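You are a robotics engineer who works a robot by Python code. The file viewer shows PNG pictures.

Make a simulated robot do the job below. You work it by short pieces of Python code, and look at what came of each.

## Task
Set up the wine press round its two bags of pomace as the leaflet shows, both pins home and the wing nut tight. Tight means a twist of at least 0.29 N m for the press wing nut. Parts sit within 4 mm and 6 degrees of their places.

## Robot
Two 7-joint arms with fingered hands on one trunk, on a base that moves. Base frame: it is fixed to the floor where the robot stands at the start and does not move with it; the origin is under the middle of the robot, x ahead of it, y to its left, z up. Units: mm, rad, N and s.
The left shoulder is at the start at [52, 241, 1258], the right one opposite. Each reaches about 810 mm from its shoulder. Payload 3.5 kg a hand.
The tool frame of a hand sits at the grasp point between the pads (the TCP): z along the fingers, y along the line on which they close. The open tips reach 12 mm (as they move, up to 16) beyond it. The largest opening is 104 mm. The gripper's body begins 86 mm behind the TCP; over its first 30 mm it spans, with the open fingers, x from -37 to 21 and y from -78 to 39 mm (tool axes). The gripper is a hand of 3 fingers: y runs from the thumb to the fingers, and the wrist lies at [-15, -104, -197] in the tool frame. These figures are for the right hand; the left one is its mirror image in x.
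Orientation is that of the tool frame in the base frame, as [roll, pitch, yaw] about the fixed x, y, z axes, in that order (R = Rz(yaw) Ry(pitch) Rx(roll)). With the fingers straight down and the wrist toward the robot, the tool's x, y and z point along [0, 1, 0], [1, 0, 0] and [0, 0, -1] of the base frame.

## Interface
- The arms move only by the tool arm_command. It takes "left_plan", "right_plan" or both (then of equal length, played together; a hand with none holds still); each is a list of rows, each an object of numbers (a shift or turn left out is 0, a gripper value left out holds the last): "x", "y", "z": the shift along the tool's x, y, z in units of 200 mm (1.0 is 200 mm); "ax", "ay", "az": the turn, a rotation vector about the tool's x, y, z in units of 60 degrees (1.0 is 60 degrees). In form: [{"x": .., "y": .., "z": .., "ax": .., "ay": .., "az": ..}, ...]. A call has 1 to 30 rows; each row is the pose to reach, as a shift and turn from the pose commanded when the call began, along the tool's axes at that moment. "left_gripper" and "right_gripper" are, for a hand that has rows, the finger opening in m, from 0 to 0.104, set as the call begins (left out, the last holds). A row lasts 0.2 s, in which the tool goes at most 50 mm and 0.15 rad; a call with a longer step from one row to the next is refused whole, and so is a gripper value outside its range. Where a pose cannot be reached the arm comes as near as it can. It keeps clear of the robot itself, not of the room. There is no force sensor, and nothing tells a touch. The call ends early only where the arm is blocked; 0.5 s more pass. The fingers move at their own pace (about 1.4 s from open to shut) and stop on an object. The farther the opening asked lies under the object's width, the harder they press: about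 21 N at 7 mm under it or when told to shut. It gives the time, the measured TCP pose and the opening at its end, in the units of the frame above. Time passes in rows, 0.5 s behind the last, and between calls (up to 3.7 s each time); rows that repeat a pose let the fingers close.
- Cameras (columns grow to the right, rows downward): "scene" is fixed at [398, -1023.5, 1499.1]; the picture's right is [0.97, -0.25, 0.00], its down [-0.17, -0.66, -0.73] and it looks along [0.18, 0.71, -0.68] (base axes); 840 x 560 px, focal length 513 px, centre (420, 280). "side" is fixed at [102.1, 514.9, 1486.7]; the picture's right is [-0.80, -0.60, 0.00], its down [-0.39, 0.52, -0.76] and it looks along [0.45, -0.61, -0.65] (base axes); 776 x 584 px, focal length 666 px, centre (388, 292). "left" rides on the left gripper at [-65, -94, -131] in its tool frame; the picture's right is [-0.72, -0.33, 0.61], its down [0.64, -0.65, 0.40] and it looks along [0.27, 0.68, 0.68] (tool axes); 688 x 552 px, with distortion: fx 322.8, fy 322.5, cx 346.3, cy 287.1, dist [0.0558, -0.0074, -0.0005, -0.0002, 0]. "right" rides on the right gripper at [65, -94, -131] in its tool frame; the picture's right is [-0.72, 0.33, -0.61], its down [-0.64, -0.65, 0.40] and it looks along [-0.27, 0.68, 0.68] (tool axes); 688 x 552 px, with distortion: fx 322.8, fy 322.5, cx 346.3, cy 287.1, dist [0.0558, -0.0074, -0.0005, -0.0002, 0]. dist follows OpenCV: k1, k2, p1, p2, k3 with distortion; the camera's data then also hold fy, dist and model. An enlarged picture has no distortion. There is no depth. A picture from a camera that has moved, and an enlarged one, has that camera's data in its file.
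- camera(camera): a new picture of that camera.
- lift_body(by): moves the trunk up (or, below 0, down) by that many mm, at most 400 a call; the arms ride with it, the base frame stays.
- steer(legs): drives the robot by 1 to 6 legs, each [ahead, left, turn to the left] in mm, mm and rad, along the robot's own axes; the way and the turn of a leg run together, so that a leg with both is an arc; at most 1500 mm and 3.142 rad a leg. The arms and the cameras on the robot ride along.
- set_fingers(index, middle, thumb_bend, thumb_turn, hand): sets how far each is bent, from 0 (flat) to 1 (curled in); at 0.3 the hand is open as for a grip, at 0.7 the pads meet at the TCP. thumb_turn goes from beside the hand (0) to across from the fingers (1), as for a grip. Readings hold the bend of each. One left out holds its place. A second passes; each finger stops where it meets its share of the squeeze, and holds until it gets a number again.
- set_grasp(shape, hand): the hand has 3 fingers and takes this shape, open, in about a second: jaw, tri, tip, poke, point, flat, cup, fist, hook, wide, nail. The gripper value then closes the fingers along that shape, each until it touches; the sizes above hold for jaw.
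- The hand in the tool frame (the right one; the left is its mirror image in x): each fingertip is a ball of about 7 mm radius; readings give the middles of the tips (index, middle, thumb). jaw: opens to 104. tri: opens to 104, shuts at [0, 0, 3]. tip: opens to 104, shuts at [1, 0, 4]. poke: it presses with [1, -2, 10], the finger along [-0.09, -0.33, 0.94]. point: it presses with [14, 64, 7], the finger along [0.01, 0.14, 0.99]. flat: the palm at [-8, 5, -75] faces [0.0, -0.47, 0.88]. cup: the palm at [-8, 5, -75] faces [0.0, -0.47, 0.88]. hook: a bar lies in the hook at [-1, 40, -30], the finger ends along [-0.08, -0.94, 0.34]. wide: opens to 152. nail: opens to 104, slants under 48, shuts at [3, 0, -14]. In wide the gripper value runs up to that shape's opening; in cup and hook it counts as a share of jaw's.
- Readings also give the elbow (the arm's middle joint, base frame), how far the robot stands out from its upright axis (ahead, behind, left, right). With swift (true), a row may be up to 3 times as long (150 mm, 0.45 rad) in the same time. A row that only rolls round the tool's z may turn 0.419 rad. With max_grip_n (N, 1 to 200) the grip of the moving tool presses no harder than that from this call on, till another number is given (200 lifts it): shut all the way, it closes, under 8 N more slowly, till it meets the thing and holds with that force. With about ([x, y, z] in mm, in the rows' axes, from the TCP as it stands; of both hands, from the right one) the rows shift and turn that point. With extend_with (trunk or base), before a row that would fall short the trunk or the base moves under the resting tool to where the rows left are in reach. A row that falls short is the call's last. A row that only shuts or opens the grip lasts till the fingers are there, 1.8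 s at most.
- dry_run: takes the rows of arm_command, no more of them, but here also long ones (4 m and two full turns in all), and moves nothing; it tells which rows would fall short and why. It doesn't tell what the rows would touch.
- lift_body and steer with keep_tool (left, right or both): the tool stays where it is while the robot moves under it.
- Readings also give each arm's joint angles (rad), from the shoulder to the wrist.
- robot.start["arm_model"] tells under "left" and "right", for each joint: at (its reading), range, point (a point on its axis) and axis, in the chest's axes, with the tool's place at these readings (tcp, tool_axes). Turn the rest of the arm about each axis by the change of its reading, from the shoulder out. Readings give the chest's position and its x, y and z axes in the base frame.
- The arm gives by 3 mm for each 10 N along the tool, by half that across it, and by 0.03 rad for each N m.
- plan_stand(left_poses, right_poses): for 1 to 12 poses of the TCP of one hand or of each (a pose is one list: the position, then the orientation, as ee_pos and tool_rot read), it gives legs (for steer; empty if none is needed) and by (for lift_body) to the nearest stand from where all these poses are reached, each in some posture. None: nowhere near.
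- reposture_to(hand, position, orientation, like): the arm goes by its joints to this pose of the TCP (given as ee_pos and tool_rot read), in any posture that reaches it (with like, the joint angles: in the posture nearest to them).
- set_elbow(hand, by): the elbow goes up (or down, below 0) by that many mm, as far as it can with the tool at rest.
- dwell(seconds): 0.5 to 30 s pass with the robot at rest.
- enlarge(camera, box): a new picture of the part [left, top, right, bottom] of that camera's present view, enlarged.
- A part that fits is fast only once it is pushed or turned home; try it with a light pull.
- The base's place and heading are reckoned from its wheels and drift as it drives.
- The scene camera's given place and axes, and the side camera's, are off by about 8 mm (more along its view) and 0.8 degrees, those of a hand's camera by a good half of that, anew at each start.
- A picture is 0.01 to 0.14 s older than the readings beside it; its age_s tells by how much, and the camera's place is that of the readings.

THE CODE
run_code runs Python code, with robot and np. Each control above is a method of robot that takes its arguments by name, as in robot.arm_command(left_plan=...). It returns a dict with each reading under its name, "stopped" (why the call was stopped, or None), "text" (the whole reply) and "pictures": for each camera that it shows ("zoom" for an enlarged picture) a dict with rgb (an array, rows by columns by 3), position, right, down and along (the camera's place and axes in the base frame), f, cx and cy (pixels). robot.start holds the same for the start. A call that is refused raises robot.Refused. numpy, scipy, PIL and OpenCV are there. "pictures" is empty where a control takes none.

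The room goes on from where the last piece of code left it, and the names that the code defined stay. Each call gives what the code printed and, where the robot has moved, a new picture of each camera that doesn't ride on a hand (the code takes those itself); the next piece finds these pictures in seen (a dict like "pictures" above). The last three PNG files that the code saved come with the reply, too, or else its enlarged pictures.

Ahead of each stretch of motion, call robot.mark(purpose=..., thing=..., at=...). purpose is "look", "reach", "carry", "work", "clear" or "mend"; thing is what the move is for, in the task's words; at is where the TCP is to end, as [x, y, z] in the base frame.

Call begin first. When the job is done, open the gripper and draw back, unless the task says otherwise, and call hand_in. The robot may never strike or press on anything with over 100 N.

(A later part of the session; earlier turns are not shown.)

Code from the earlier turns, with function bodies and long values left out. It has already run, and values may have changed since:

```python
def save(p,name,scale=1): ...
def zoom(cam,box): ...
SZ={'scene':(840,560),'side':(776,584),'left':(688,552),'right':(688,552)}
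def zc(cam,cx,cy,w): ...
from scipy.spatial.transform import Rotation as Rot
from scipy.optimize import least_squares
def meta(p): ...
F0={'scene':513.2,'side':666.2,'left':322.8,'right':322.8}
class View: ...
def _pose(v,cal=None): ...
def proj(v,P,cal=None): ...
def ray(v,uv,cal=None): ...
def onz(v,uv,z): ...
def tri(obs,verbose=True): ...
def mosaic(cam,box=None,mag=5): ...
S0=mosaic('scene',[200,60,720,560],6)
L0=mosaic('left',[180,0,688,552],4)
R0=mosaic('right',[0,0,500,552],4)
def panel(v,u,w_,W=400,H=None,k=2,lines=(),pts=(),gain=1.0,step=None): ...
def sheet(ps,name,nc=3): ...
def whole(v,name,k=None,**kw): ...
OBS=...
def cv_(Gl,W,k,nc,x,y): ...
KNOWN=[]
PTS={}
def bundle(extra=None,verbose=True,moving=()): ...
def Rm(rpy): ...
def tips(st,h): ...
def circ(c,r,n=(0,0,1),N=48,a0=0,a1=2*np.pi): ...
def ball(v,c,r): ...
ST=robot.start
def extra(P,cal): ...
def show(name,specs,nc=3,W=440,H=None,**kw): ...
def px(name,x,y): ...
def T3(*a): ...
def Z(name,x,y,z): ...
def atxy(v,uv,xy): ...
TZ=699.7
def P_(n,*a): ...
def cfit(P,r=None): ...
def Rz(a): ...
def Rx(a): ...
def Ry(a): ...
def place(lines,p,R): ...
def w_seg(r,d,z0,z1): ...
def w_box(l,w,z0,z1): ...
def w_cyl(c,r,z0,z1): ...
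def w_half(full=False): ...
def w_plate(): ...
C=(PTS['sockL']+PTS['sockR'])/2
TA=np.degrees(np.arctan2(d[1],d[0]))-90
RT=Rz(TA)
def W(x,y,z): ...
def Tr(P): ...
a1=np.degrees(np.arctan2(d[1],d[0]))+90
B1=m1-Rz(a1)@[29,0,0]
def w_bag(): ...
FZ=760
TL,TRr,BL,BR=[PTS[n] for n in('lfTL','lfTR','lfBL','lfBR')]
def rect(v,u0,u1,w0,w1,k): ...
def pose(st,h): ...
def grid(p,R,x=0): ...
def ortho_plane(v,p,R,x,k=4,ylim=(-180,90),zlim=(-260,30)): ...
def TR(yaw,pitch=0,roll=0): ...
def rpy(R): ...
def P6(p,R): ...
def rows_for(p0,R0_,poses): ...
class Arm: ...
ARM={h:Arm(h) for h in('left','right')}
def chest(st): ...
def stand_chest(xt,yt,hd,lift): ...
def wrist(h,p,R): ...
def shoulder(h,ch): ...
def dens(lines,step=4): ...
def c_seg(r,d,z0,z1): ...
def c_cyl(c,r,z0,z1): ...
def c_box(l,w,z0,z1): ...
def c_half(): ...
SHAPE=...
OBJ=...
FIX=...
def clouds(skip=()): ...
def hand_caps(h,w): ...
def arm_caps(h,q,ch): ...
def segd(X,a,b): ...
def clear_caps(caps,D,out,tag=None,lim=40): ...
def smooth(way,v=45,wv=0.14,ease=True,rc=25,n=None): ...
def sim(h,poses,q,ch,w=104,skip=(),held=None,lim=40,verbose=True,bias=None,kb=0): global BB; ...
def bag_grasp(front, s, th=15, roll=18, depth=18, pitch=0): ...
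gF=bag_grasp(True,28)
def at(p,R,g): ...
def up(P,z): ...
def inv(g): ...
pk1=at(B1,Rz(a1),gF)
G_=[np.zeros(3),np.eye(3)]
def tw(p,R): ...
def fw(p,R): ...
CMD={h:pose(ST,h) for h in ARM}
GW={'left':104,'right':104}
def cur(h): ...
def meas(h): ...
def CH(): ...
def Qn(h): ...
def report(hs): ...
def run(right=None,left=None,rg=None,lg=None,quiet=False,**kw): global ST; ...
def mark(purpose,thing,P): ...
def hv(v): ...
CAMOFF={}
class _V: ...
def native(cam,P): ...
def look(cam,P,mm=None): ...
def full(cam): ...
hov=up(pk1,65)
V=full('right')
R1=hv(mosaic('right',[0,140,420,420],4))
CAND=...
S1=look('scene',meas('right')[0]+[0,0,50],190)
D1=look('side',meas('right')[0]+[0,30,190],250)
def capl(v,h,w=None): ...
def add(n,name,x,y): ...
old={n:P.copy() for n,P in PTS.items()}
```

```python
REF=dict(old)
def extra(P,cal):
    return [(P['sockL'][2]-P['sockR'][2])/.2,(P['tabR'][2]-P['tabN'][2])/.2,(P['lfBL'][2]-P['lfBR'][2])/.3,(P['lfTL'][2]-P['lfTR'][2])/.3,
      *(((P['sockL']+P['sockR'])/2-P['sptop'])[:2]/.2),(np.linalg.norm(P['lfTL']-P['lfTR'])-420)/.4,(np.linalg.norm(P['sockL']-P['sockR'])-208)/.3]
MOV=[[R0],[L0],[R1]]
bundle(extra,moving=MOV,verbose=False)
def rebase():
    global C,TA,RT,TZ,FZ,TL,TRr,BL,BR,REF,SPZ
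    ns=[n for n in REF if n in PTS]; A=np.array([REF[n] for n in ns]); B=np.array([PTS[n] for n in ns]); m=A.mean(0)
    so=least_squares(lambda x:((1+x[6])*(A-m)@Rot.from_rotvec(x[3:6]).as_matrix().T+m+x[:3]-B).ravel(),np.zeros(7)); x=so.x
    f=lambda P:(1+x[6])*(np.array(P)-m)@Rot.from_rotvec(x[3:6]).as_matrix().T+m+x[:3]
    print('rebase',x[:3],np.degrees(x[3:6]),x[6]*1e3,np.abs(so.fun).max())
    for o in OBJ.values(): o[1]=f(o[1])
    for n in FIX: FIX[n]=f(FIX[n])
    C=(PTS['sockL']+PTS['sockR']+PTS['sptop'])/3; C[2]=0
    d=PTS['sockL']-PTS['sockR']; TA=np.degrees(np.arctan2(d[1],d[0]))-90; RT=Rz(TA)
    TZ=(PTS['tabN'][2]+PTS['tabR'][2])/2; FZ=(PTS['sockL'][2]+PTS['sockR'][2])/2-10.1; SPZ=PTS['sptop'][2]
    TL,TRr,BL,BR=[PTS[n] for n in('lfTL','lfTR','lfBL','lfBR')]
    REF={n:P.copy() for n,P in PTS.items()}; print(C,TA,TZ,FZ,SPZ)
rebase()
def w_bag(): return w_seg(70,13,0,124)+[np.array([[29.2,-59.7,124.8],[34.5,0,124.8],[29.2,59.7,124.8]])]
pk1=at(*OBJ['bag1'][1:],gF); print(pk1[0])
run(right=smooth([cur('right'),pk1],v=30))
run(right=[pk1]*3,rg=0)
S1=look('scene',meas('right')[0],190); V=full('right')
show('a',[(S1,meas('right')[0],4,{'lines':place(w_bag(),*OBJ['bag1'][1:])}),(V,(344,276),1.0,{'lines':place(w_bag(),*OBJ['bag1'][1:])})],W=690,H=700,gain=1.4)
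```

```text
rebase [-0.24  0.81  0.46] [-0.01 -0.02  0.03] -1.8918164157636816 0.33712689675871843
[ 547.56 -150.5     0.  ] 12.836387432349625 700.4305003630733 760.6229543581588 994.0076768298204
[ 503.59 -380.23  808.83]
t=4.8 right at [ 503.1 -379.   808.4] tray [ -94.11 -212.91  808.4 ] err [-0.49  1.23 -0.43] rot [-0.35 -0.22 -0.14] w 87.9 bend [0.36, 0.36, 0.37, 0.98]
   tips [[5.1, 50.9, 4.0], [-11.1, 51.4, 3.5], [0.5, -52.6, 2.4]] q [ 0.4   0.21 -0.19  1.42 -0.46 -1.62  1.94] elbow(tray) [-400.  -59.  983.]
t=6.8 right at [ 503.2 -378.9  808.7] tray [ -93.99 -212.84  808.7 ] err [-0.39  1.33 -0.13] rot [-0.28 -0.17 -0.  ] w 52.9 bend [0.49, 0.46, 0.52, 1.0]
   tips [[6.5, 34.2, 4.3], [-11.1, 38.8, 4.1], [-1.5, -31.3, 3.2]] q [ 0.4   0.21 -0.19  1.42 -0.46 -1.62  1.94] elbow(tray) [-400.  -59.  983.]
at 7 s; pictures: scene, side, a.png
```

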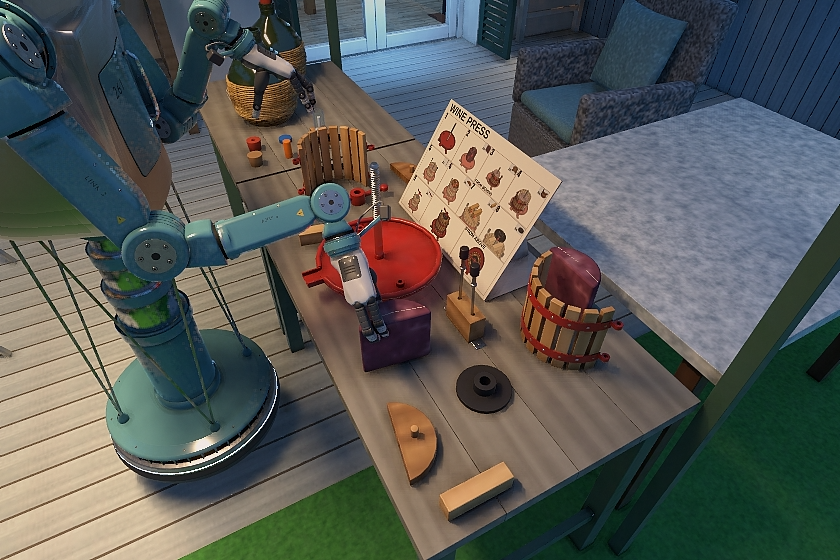

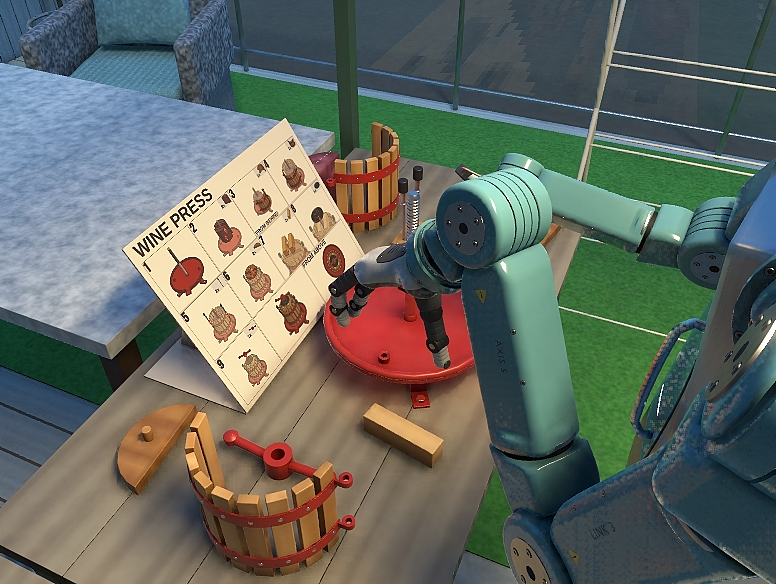

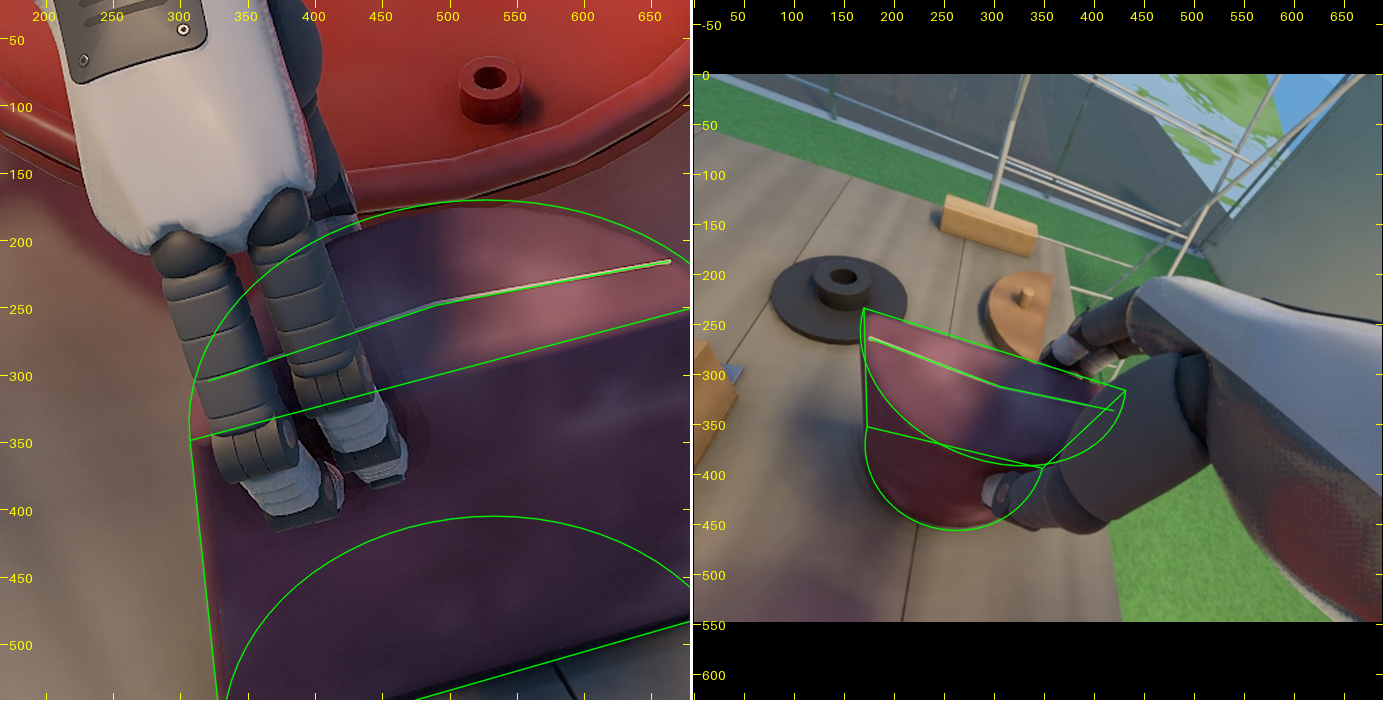

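```python
def rel(P,O): return (P[1].T@(O[0]-P[0]),P[1].T@O[1])
def comp(P,g): return (P[0]+P[1]@g[0],P[1]@g[1])
HELD={'right':rel(meas('right'),OBJ['bag1'][1:])}
pl1=comp((W(0,0,FZ),Rz(TA+180)),inv(HELD['right']))
mark('carry','near bag of pomace',pl1)
run(right=smooth([cur('right'),up(cur('right'),20)],v=14))
O=comp(meas('right'),HELD['right']); bl=place(w_bag(),*O)
S1=look('scene',O[0]+O[1]@[40,0,65],200); V=look('right',O[0]+O[1]@[40,0,110],170)
show('a',[(S1,O[0]+O[1]@[40,0,65],4),(V,O[0]+O[1]@[40,0,110],4)],W=690,H=700,gain=1.4,lines=bl)
```

```text
t=7.8 right at [ 501.4 -379.4  827.8] tray [ -95.86 -212.92  827.8 ] err [-2.19  0.83 -1.03] rot [-0.05  0.19 -0.01] w 51.2 bend [0.49, 0.46, 0.52, 1.0]
   tips [[6.5, 34.2, 4.3], [-11.3, 38.6, 3.9], [-0.4, -32.7, 2.9]] q [ 0.41  0.21 -0.18  1.49 -0.45 -1.68  1.89] elbow(tray) [-400.  -61.  983.]
at 8 s; pictures: scene, side, a.png
```

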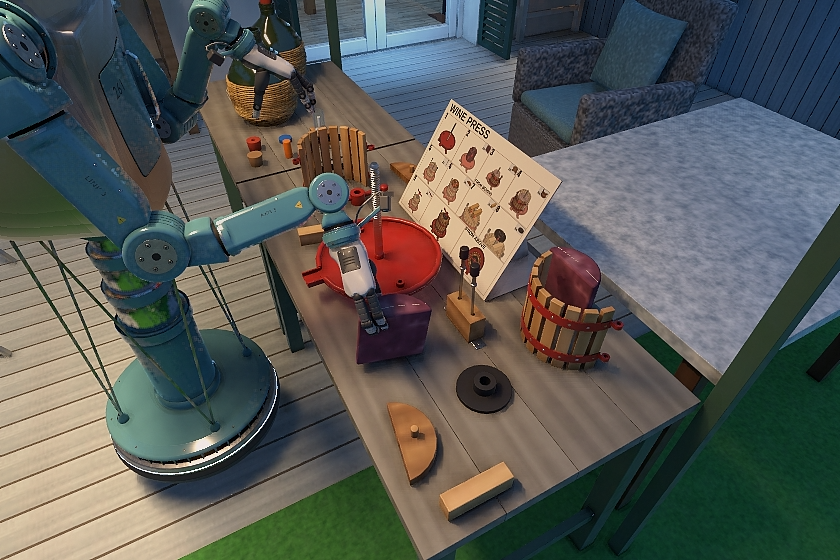

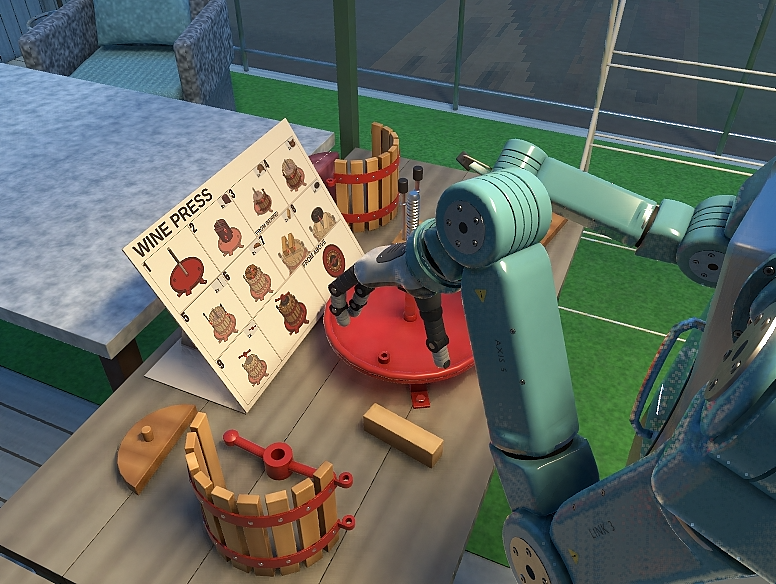

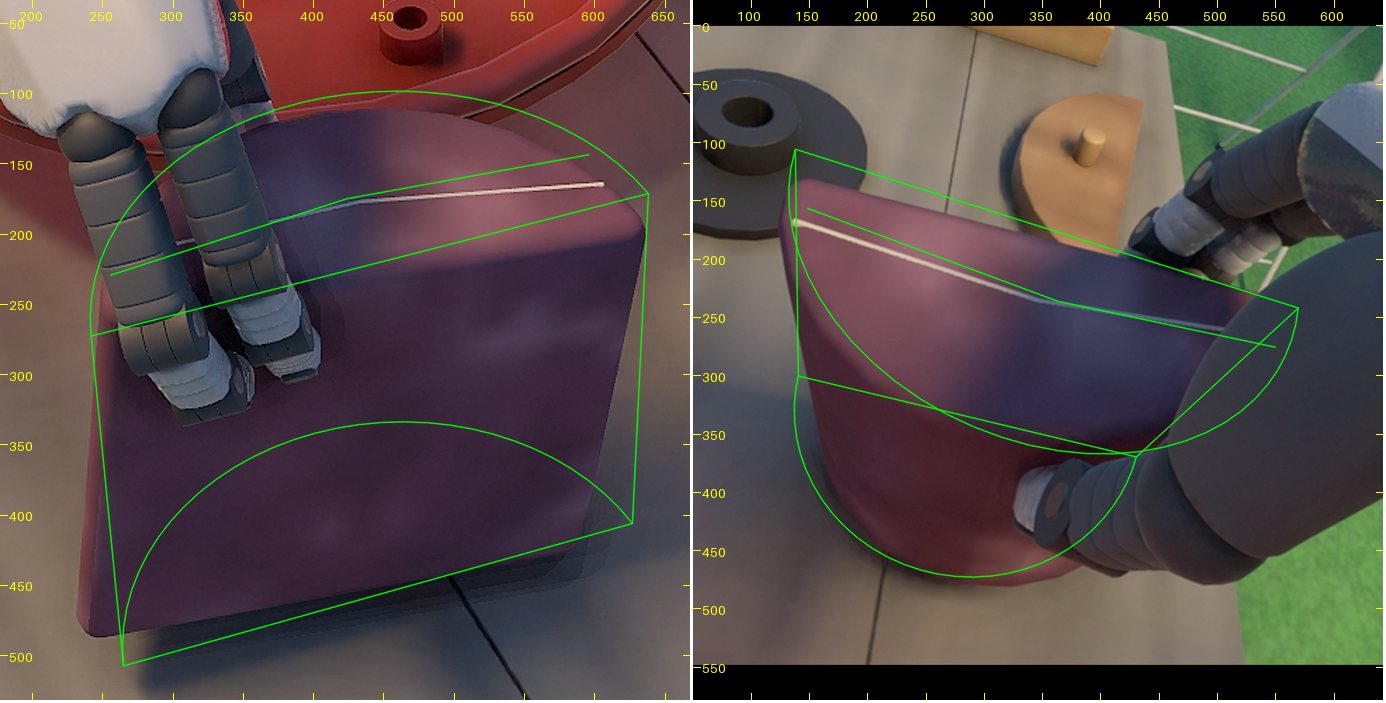

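```python
def fitpose(O0,pts=(),edges=(),dof=(1,1,1,1,1,1),prior=(20,20,20,.3,.3,.3),verbose=True):
    """pts: (model point, view, uv); edges: (model polyline, view, uv). Errors in mm at the object."""
    dof=np.array(dof,bool); ctr=np.mean([np.mean(np.atleast_2d(m),0) for m,_,_ in list(pts)+list(edges)],0)
    c0=O0[0]+O0[1]@ctr
    def mk(y):
        x=np.zeros(6); x[dof]=y; R=Rot.from_rotvec(x[3:]).as_matrix()@O0[1]
        return (c0+x[:3]-R@ctr,R)
    def res(y):
        p,R=mk(y); r=[]
        for m,v,uv in pts:
            X=p+R@np.array(m,float); r+=list((proj(v,X)-uv)*np.linalg.norm(X-v.p0)/v.f)
        for m,v,uv in edges:
            X=p+np.array(m,float)@R.T; q=proj(v,X); d=q[1:]-q[:-1]; t=((uv-q[:-1])*d).sum(1)/(d*d).sum(1)
            if len(q)>2: t=np.clip(t,0,1)
            e=uv-q[:-1]-t[:,None]*d; i=np.argmin((e*e).sum(1))
            r.append((d[i,0]*e[i,1]-d[i,1]*e[i,0])/np.linalg.norm(d[i])*np.linalg.norm(X[i]-v.p0)/v.f)
        return np.r_[np.array(r)/.3,y/np.array(prior)[dof]]
    so=least_squares(res,np.zeros(dof.sum()),loss='soft_l1',f_scale=2); O=mk(so.x)
    if verbose:
        sd=np.zeros(6); sd[dof]=np.sqrt(np.diag(np.linalg.inv(so.jac.T@so.jac)))
        print('fit res',(so.fun[:-dof.sum()]*.3).round(1),'sd',sd[:3],np.degrees(sd[3:])); desc(O)
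    return O
def desc(O,n=''):
    e=Rot.from_matrix(RT.T@O[1]).as_euler('ZYX',degrees=True)
    print(n,'tray pos',Tr(O[0]),'above floor %.1f'%(O[0][2]-FZ),'yaw %.2f'%e[0],'up axis (deg, tray x,y)',np.degrees(RT.T@O[1][:,2])[:2])
SM=np.array([[29.2,-59.7,124.8],[34.5,0,124.8],[29.2,59.7,124.8]])
Ob=fitpose(O,pts=[(SM[0],*px('a',602,184)),(SM[1],*px('a',362,202)),(SM[0],*px('a',795,221)),(SM[1],*px('a',1036,299))],
   edges=[(SM[1:],*px('a',180,245)),(SM[1:],*px('a',1220,329))],prior=(20,20,20,.03,.3,.3))
desc(O,'rigid')
S2=look('scene',O[0]+O[1]@[40,0,65],200); V2=look('right',O[0]+O[1]@[40,0,110],170)
show('b',[(S2,O[0]+O[1]@[40,0,65],4),(V2,O[0]+O[1]@[40,0,110],4)],W=690,H=700,gain=1.4,lines=place(w_bag(),*Ob))
```

```text
fit res [ 0.5 -0.2  0.3  0.3  0.   0.1  0.9  0.1 -0.2 -0.1] sd [0.19 0.16 0.21] [1.66 0.27 0.23]
 tray pos [ -91.06 -254.23  716.94] above floor -43.7 yaw 80.81 up axis (deg, tray x,y) [ 6.49 -2.26]
rigid tray pos [ -80.57 -257.43  719.12] above floor -41.5 yaw 82.23 up axis (deg, tray x,y) [ 0.31 -0.31]
at 8 s; pictures: b.png
```

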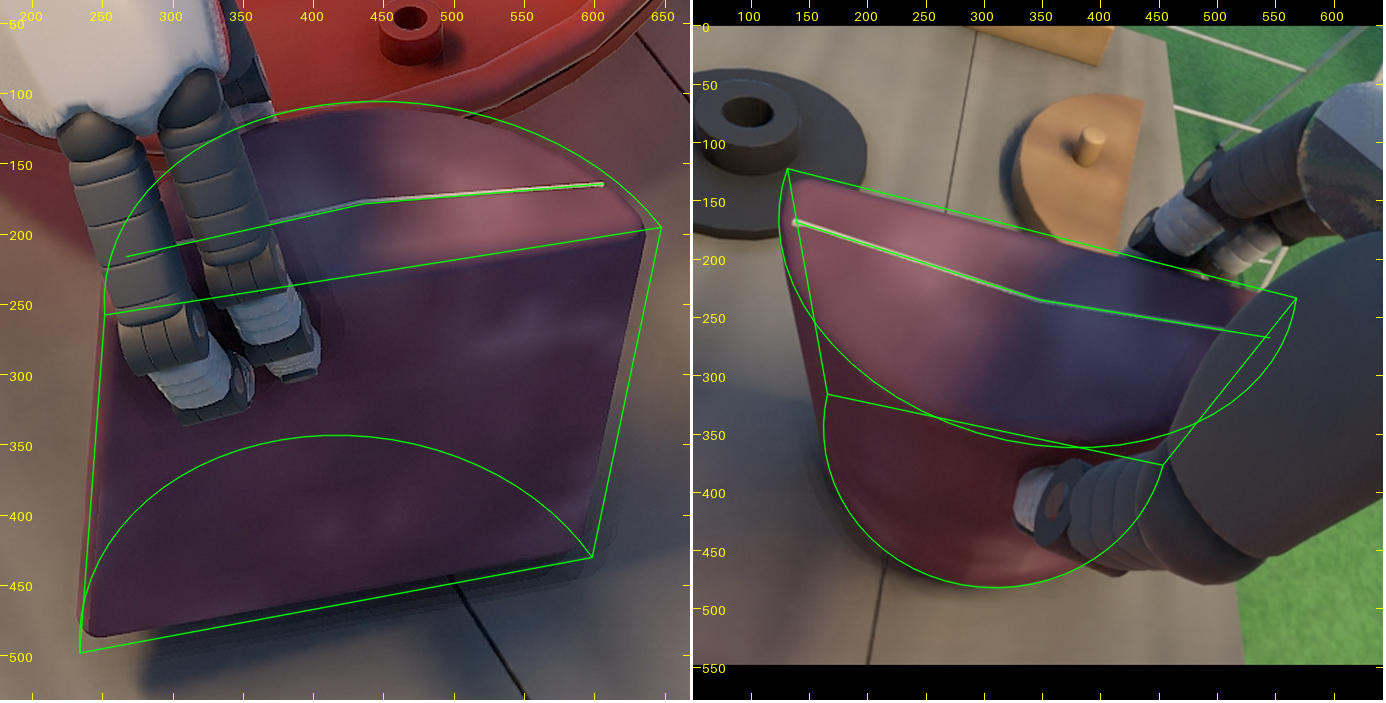

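```python
HELD['right']=rel(meas('right'),Ob)
def tool_for(h,O): return comp(O,inv(HELD[h]))
def Ot(x,y,z,a): return (W(x,y,FZ+z),Rz(TA+a))
hovO=Ot(-8,0,22,180)
way=[cur('right'),tool_for('right',(Ob[0]+[0,0,85],Rz(a1+8))),tool_for('right',Ot(-50,-110,50,140)),tool_for('right',hovO)]
ps=smooth(way,v=40,wv=0.13,rc=35)
sim('right',ps,Qn('right'),CH(),w=52,held=('bag1',*HELD['right']))
run(right=ps)
O=comp(meas('right'),HELD['right']); bl=place(w_bag(),*O); c=O[0]+O[1]@[40,0,75]
S1=look('scene',c,220); V=look('right',O[0]+O[1]@[40,0,110],190); Lv=look('left',c,220); Dv=look('side',c,220)
show('a',[(S1,c,3.3),(V,O[0]+O[1]@[40,0,110],3.6),(Lv,c,2.8),(Dv,c,3.3)],nc=2,W=690,H=620,gain=1.4,lines=bl)
```

```text
right rows 16 ikerr 0.0 q_end [ 0.38  0.61 -0.44  1.84  0.67 -1.05  0.69] margin [1.29 0.65 2.13 0.37 2.2  0.27 1.16] elbow_end(tray) [-442. -158. 1021.] maxdq 0.20
    [(8.6, 'bag1-spindle', 11), (13.0, 'tip-spindle', 15), (14.1, 'idx-spindle', 15), (24.7, 'bag1-tray', 12), (32.3, 'mid-spindle', 15), (33.1, 'bag1-sock', 14)]
t=11.4 right at [ 503.4 -185.2  890.1] tray [-50.76 -24.02 890.1 ] err [-0.47  0.11 -0.41] rot [-0.23 -0.05 -0.14] w 49.5 bend [0.5, 0.47, 0.55, 1.0]
   tips [[4.9, 34.0, 3.9], [-12.4, 37.2, 3.7], [1.3, -32.4, 2.9]] q [ 0.38  0.6  -0.44  1.83  0.66 -1.05  0.69] elbow(tray) [-440. -157. 1022.]
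at 11 s; pictures: scene, side, a.png
```

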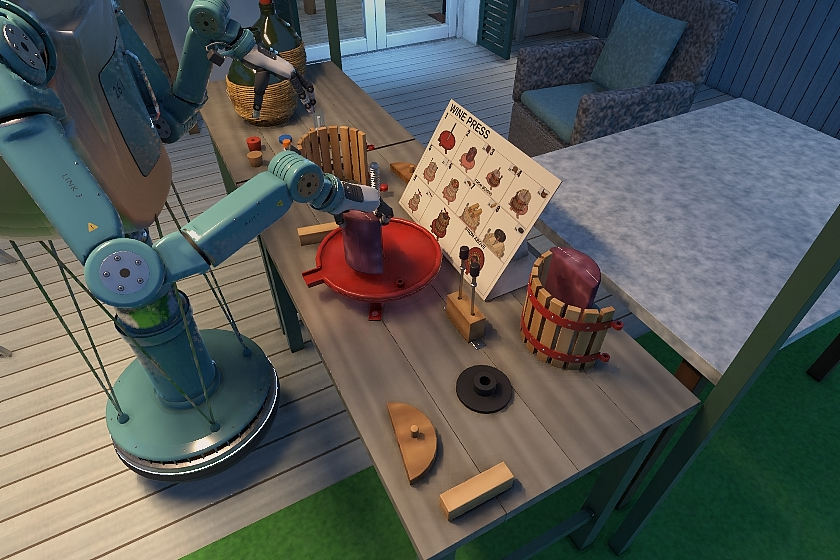

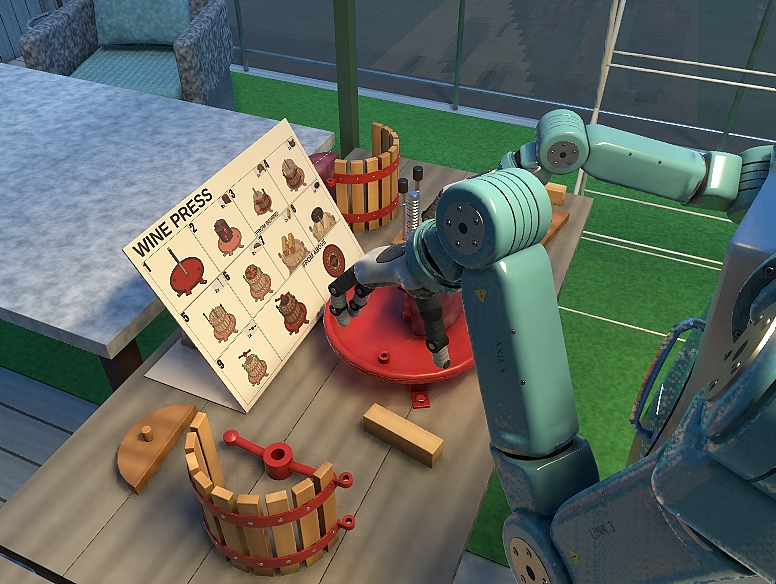

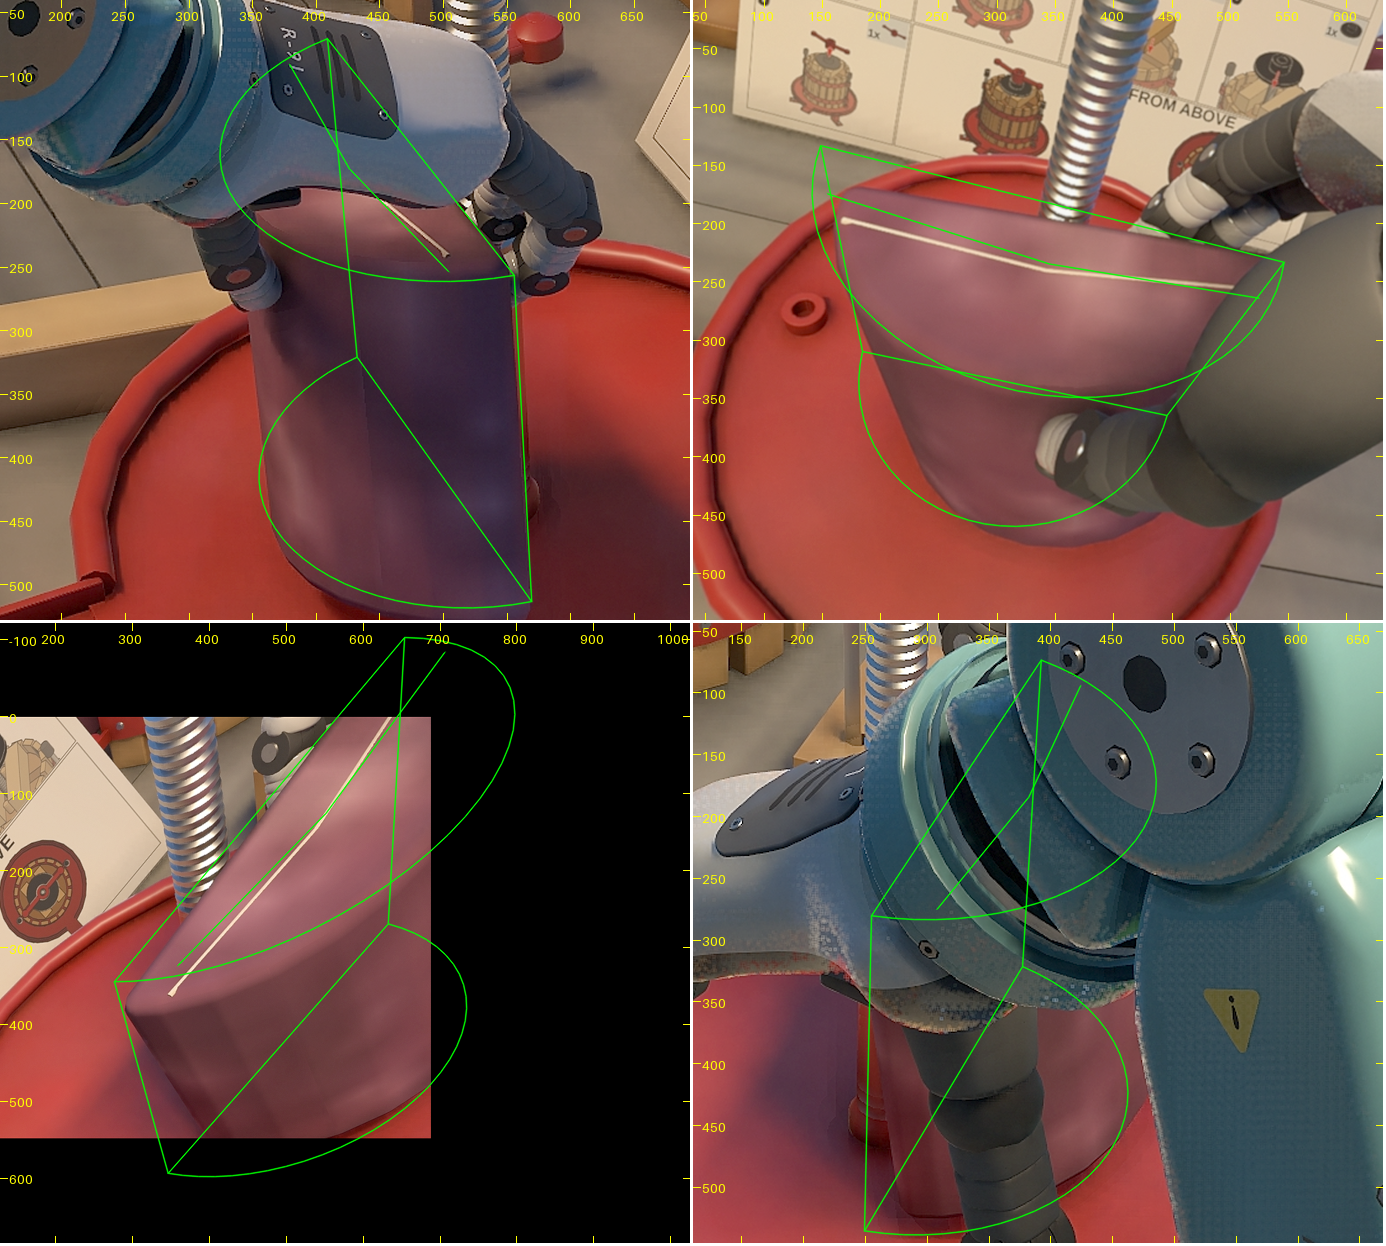

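```python
Ob=fitpose(O,pts=[(SM[2],*px('a',445,254)),(SM[0],*px('a',846,220)),(SM[1],*px('a',1047,270)),(SM[0],*px('a',173,992)),(SM[1],*px('a',319,828))],
   edges=[(SM[1:],*px('a',390,208)),(SM[1:],*px('a',1230,287)),(SM[1:],*px('a',388,720))],prior=(20,20,20,.1,.3,.3))
show('b',[(S1,c,3.0),(V,O[0]+O[1]@[40,0,110],3.6),(Lv,c,2.8),(Dv,c,3.3)],nc=2,W=690,H=620,gain=1.4,lines=place(w_bag(),*Ob))
print('tips in bag frame',[(Ob[1].T@(tw(t,np.eye(3))[0]-Ob[0])).round(1) for t in tips(ST,'right')])
X=SHAPE['bag']@Ob[1].T+Ob[0]; i=np.argmin(X[:,2]); print('lowest',Tr(X[i]),SHAPE['bag'][i])
```

```text
fit res [ 0.  -0.  -0.1 -0.3  0.3 -0.2  0.2  0.3 -0.2 -0.1 -0.3  0.7 -0.7] sd [0.15 0.13 0.18] [0.92 4.28 0.46]
 tray pos [ 12.37 -23.47 785.33] above floor 24.7 yaw 179.21 up axis (deg, tray x,y) [-8.72 10.62]
tips in bag frame [array([ 12.1,  22.6, 103.9]), array([13.6, 37.2, 94.2]), array([ 76.8,  13.3, 115.9])]
lowest [-30.21  29.49 768.55] [ 45.4  -53.28   0.  ]
at 11 s; pictures: b.png
```

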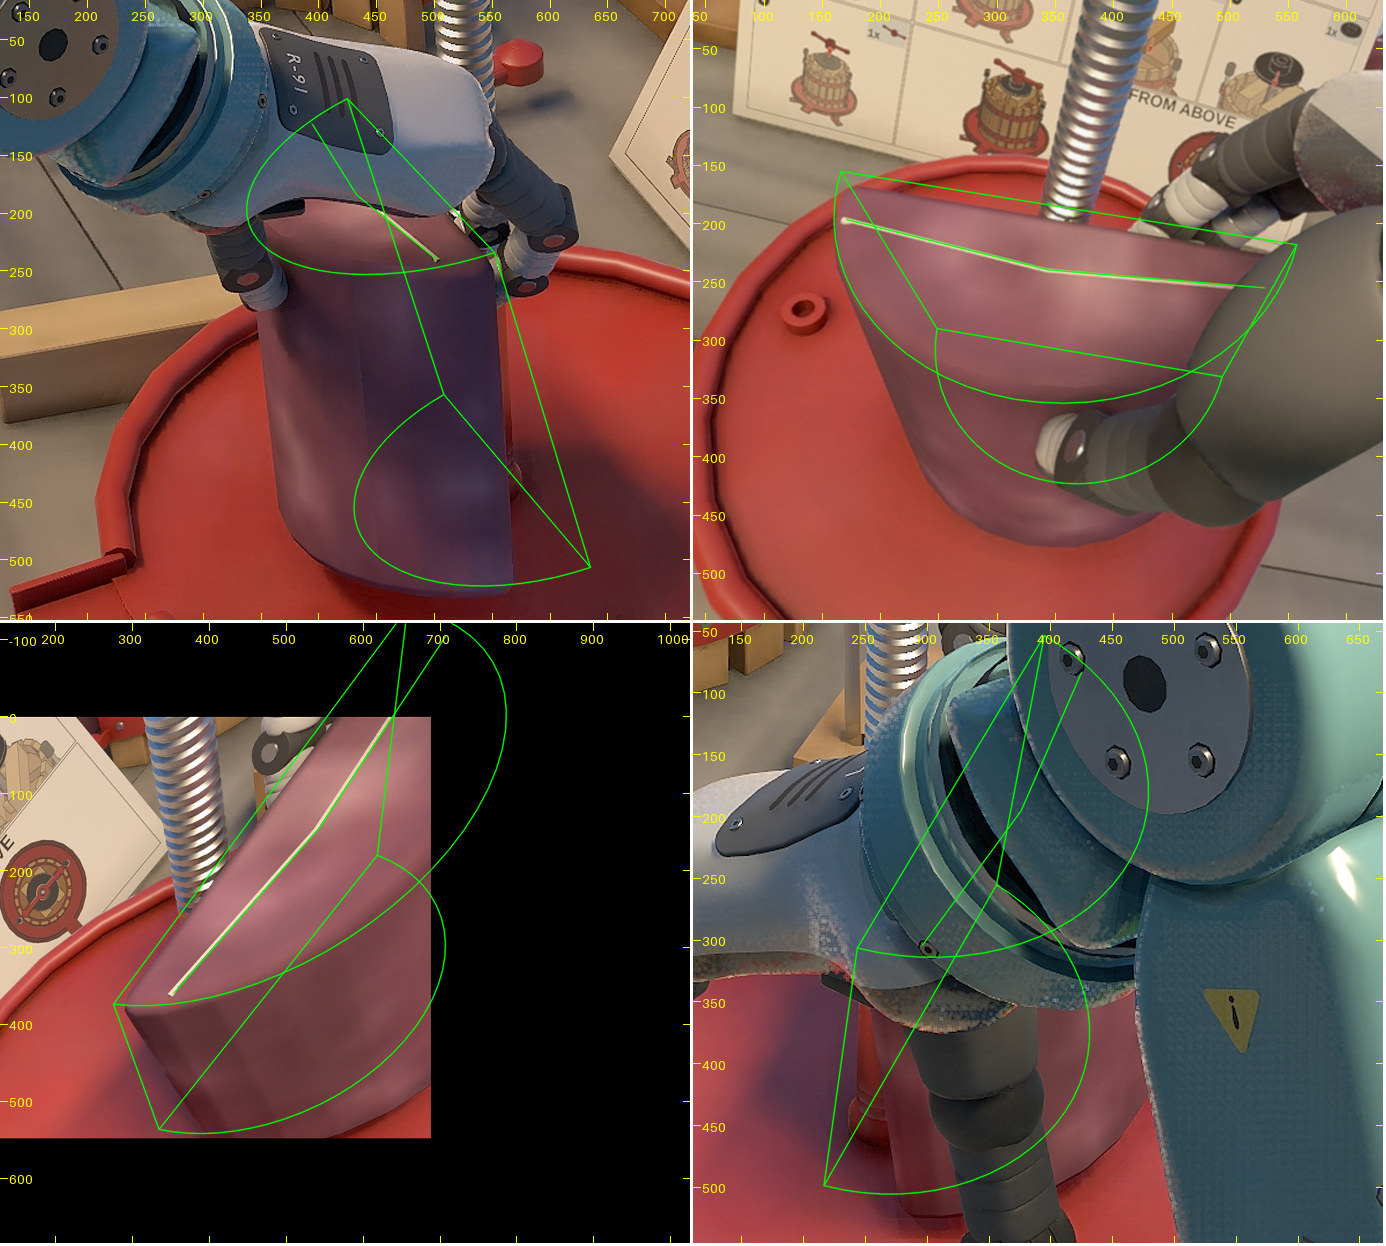

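```python
from scipy.spatial import ConvexHull
def bag_core(r=70,d=13,rho=5,H=124):
    a=np.arccos((d+rho)/(r-rho)); c=circ([0,0,0],r-rho,N=60,a0=-a,a1=a); return np.vstack([c+[0,0,rho],c+[0,0,H-rho]]),rho
def sil_res(core,O,v,uv):
    X=O[0]+core[0]@O[1].T; p,R=_pose(v); d=ray(v,uv)[1]
    u=np.cross(d,[0.3,0.2,1]); u/=np.linalg.norm(u); w=np.cross(d,u)
    q=np.stack([(X-p)@u,(X-p)@w],1); hl=q[ConvexHull(q).vertices]; e=np.roll(hl,-1,0)-hl
    t=np.clip(-(hl*e).sum(1)/(e*e).sum(1),0,1); dist=np.linalg.norm(hl+t[:,None]*e,axis=1).min()
    inside=np.all(e[:,0]*(-hl[:,1])-e[:,1]*(-hl[:,0])>0)
    return (-dist if inside else dist)-core[1]
# first pictures: S0 panel centre (1175,1660) k1.3, R0 centre (1190,1420) k1.3
f0=lambda c,x,y:np.array(c)+(np.array([x,y])+.5-325)/1.3
sp=[(S0,f0((1175,1660),x,y)) for x,y in [(350,34),(200,65),(100,143),(500,62),(44,255),(602,135),(60,430),(73,560),(100,604),(330,543),(575,472),(598,300),(594,420)]]
sp+=[(R0,f0((1190,1420),x-653,y)) for x,y in [(828,597),(785,545),(752,460),(748,380),(765,300),(800,245),(950,153),(1130,60),(1222,90),(1160,300),(1085,531),(950,569)]]
O0=OBJ['bag1'][1:]
so=least_squares(lambda x:[sil_res(bag_core(*x),O0,v,uv) for v,uv in sp],[70,13,5,124],loss='soft_l1'); print(so.x,so.fun.round(1))
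BC=bag_core(*so.x)
def fitpose(O0,pts=(),edges=(),sil=(),dof=(1,1,1,1,1,1),prior=(20,20,20,.3,.3,.3),verbose=True):
    dof=np.array(dof,bool); ctr=np.mean([np.mean(np.atleast_2d(m),0) for m,_,_ in list(pts)+list(edges)]+[m[0].mean(0) for m,_,_ in sil],0)
    c0=O0[0]+O0[1]@ctr
    def mk(y):
        x=np.zeros(6); x[dof]=y; R=Rot.from_rotvec(x[3:]).as_matrix()@O0[1]
        return (c0+x[:3]-R@ctr,R)
    def res(y):
        p,R=mk(y); r=[]
        for m,v,uv in pts:
            X=p+R@np.array(m,float); r+=list((proj(v,X)-uv)*np.linalg.norm(X-v.p0)/v.f)
        for m,v,uv in edges:
            X=p+np.array(m,float)@R.T; q=proj(v,X); d=q[1:]-q[:-1]; t=((uv-q[:-1])*d).sum(1)/(d*d).sum(1)
            if len(q)>2: t=np.clip(t,0,1)
            e=uv-q[:-1]-t[:,None]*d; i=np.argmin((e*e).sum(1))
            r.append((d[i,0]*e[i,1]-d[i,1]*e[i,0])/np.linalg.norm(d[i])*np.linalg.norm(X[i]-v.p0)/v.f)
        for m,v,uv in sil: r.append(sil_res(m,(p,R),v,uv))
        return np.r_[np.array(r)/.3,y/np.array(prior)[dof]]
    so=least_squares(res,np.zeros(dof.sum()),loss='soft_l1',f_scale=2,x_scale=np.array([1,1,1,.01,.01,.01])[dof]); O=mk(so.x)
    if verbose:
        sd=np.zeros(6); sd[dof]=np.sqrt(np.diag(np.linalg.inv(so.jac.T@so.jac)))
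        print('fit res',(so.fun[:-dof.sum()]*.3).round(1),'sd',sd[:3],np.degrees(sd[3:])); desc(O)
    return O
Ob=fitpose(O,pts=[(SM[2],*px('a',445,254)),(SM[0],*px('a',846,220)),(SM[1],*px('a',1047,270)),(SM[0],*px('a',173,992)),(SM[1],*px('a',319,828))],
   edges=[(SM[1:],*px('a',390,208)),(SM[1:],*px('a',1230,287)),(SM[1:],*px('a',388,720))],
   sil=[(BC,*px('b',x,y)) for x,y in [(277,500),(400,584),(512,570),(503,400),(1070,548),(910,455),(990,197),(197,1125),(220,870)]])
print('tips in bag frame',[(Ob[1].T@(tw(t,np.eye(3))[0]-Ob[0])).round(1) for t in tips(ST,'right')])
X=BC[0]@Ob[1].T+Ob[0]; i=np.argmin(X[:,2]); print('lowest',Tr(X[i])-[0,0,BC[1]+FZ],BC[0][i])
show('c',[(S1,c,3.0),(V,O[0]+O[1]@[40,0,110],3.6)],nc=2,W=690,H=620,gain=1.4,lines=place(w_bag(),*Ob))
```

```text
[ 69.8   11.18   6.53 125.01] [ 0.3  0.7 -0.5 -0.   0.3 -0.   0.1  0.2 -0.2  0.5  0.4  0.2  0.3 -0.3 -0.4 -0.2 -0.4  0.4  0.3 -1.7  0.3 -0.2 -0.7 -0.1  0. ]
fit res [ 0.1  0.7 -1.6 -1.  -0.3 -0.9  0.1 -0.  -0.5 -0.8 -0.1  0.5 -0.6 -1.  -2.4 -0.3  0.3  1.6  0.8  2.2  0.3  0.3] sd [0.16 0.19 0.25] [0.18 0.17 0.19]
 tray pos [-13.66 -20.28 777.56] above floor 16.9 yaw 177.52 up axis (deg, tray x,y) [3.27 9.02]
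tips in bag frame [array([  8. ,  23.6, 108.2]), array([ 7.6, 38.5, 98.7]), array([ 73.7,  13.8, 106.2])]
lowest [-28.85  41.44   8.05] [ 17.71 -60.74   6.53]
at 11 s; pictures: c.png
```

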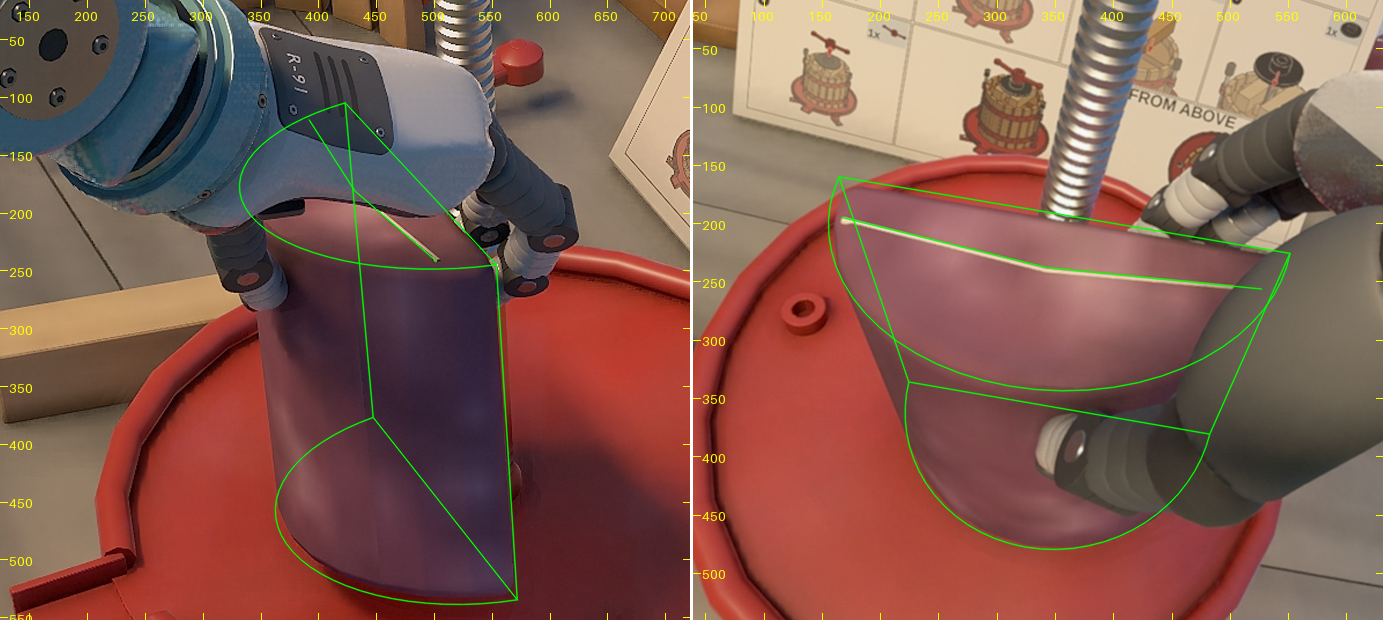

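```python
HELD['right']=rel(meas('right'),Ob)
corner=np.array([17.7,-61.5,5.5])
def tilted(O,ang,piv,axis):
    Rr=Rot.from_rotvec(np.radians(ang)*np.array(axis,float)).as_matrix(); P=O[0]+O[1]@piv
    return (P+Rr@(O[0]-P),Rr@O[1])
for dx in (-10,-14,-18):
    Of=Ot(dx,0,0,180)
    seq=[tool_for('right',up(tilted(Of,-9,corner,RT[:,0]),4))]+[tool_for('right',up(tilted(Of,-a,corner,RT[:,0]),-0.5)) for a in (9,6,3,0)]
    sim('right',seq,None,CH(),w=52,held=('bag1',*HELD['right'])); print([Tr(s[0]) for s in seq])
```

```text
right rows 5
    [(0.0, 'idx-spindle', 1), (1.3, 'tip-spindle', 1), (14.1, 'mid-spindle', 0), (14.3, 'bag1-spindle', 4), (31.5, 'palm-spindle', 0), (32.2, 'bag1-sock', 1)]
[array([-52.57,  -5.83, 884.81]), array([-52.57,  -5.83, 880.31]), array([-52.57, -11.74, 876.63]), array([-52.57, -17.45, 872.65]), array([-52.57, -22.94, 868.37])]
right rows 5
    [(3.4, 'idx-spindle', 1), (4.7, 'tip-spindle', 1), (16.0, 'mid-spindle', 1), (18.3, 'bag1-spindle', 4), (34.4, 'bag1-sock', 1), (34.6, 'palm-spindle', 1)]
[array([-56.57,  -5.83, 884.81]), array([-56.57,  -5.83, 880.31]), array([-56.57, -11.74, 876.63]), array([-56.57, -17.45, 872.65]), array([-56.57, -22.94, 868.37])]
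right rows 5
    [(6.9, 'idx-spindle', 1), (8.2, 'tip-spindle', 1), (18.0, 'mid-spindle', 0), (22.3, 'bag1-spindle', 4), (37.0, 'bag1-sock', 1), (37.9, 'palm-spindle', 0), (39.4, 'bag1-tray', 4)]
[array([-60.57,  -5.83, 884.81]), array([-60.57,  -5.83, 880.31]), array([-60.57, -11.74, 876.63]), array([-60.57, -17.45, 872.65]), array([-60.57, -22.94, 868.37])]
at 11 s; pictures: none, as the robot has not moved
```

```python
Of=Ot(-16,0,0,180)
seq=[tool_for('right',up(tilted(Of,-9,corner,RT[:,0]),4))]+[tool_for('right',up(tilted(Of,-a,corner,RT[:,0]),-0.3)) for a in (9,6.5,4,1.8,0)]
ps=smooth([cur('right'),seq[0]],v=12,ease=False)+seq[1:]
sim('right',ps,Qn('right'),CH(),w=52,held=('bag1',*HELD['right']))
run(right=ps)
def bagviews(name,O,h='right',cams=('scene','right','left','side')):
    c=O[0]+O[1]@[40,0,70]; sp=[]
    for cam in cams:
        cc=c if cam!=h else O[0]+O[1]@[40,0,105]
        sp.append((look(cam,cc,220),cc,3.2 if cam!='left' else 2.6))
    show(name,sp,nc=2,W=690,H=620,gain=1.4,lines=place(w_bag(),*O))
O=comp(meas('right'),HELD['right']); desc(O); bagviews('a',O)
```

```text
right rows 7 ikerr 0.1 q_end [ 0.3   0.65 -0.42  1.74  0.9  -0.82  0.53] margin [1.45 1.   2.11 0.63 1.96 0.99 2.32] elbow_end(tray) [-464. -163. 1021.] maxdq 0.08
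    [(5.1, 'idx-spindle', 2), (6.4, 'tip-spindle', 2), (15.6, 'bag1-spindle', 0), (16.9, 'mid-spindle', 1), (34.2, 'bag1-sock', 0), (36.3, 'palm-spindle', 2)]
t=13.2 right at [ 496.  -185.   868.8] tray [-57.93 -22.18 868.8 ] err [0.45 0.88 0.23] rot [ 0.1  -0.   -0.04] w 49.7 bend [0.49, 0.47, 0.55, 1.0]
   tips [[6.0, 34.8, 4.7], [-11.1, 37.2, 4.2], [0.0, -30.6, 3.3]] q [ 0.31  0.64 -0.42  1.73  0.91 -0.83  0.53] elbow(tray) [-467. -161. 1022.]
 tray pos [-15.3    0.91 760.61] above floor -0.0 yaw 179.96 up axis (deg, tray x,y) [-0.02 -0.1 ]
at 13 s; pictures: scene, side, a.png
```

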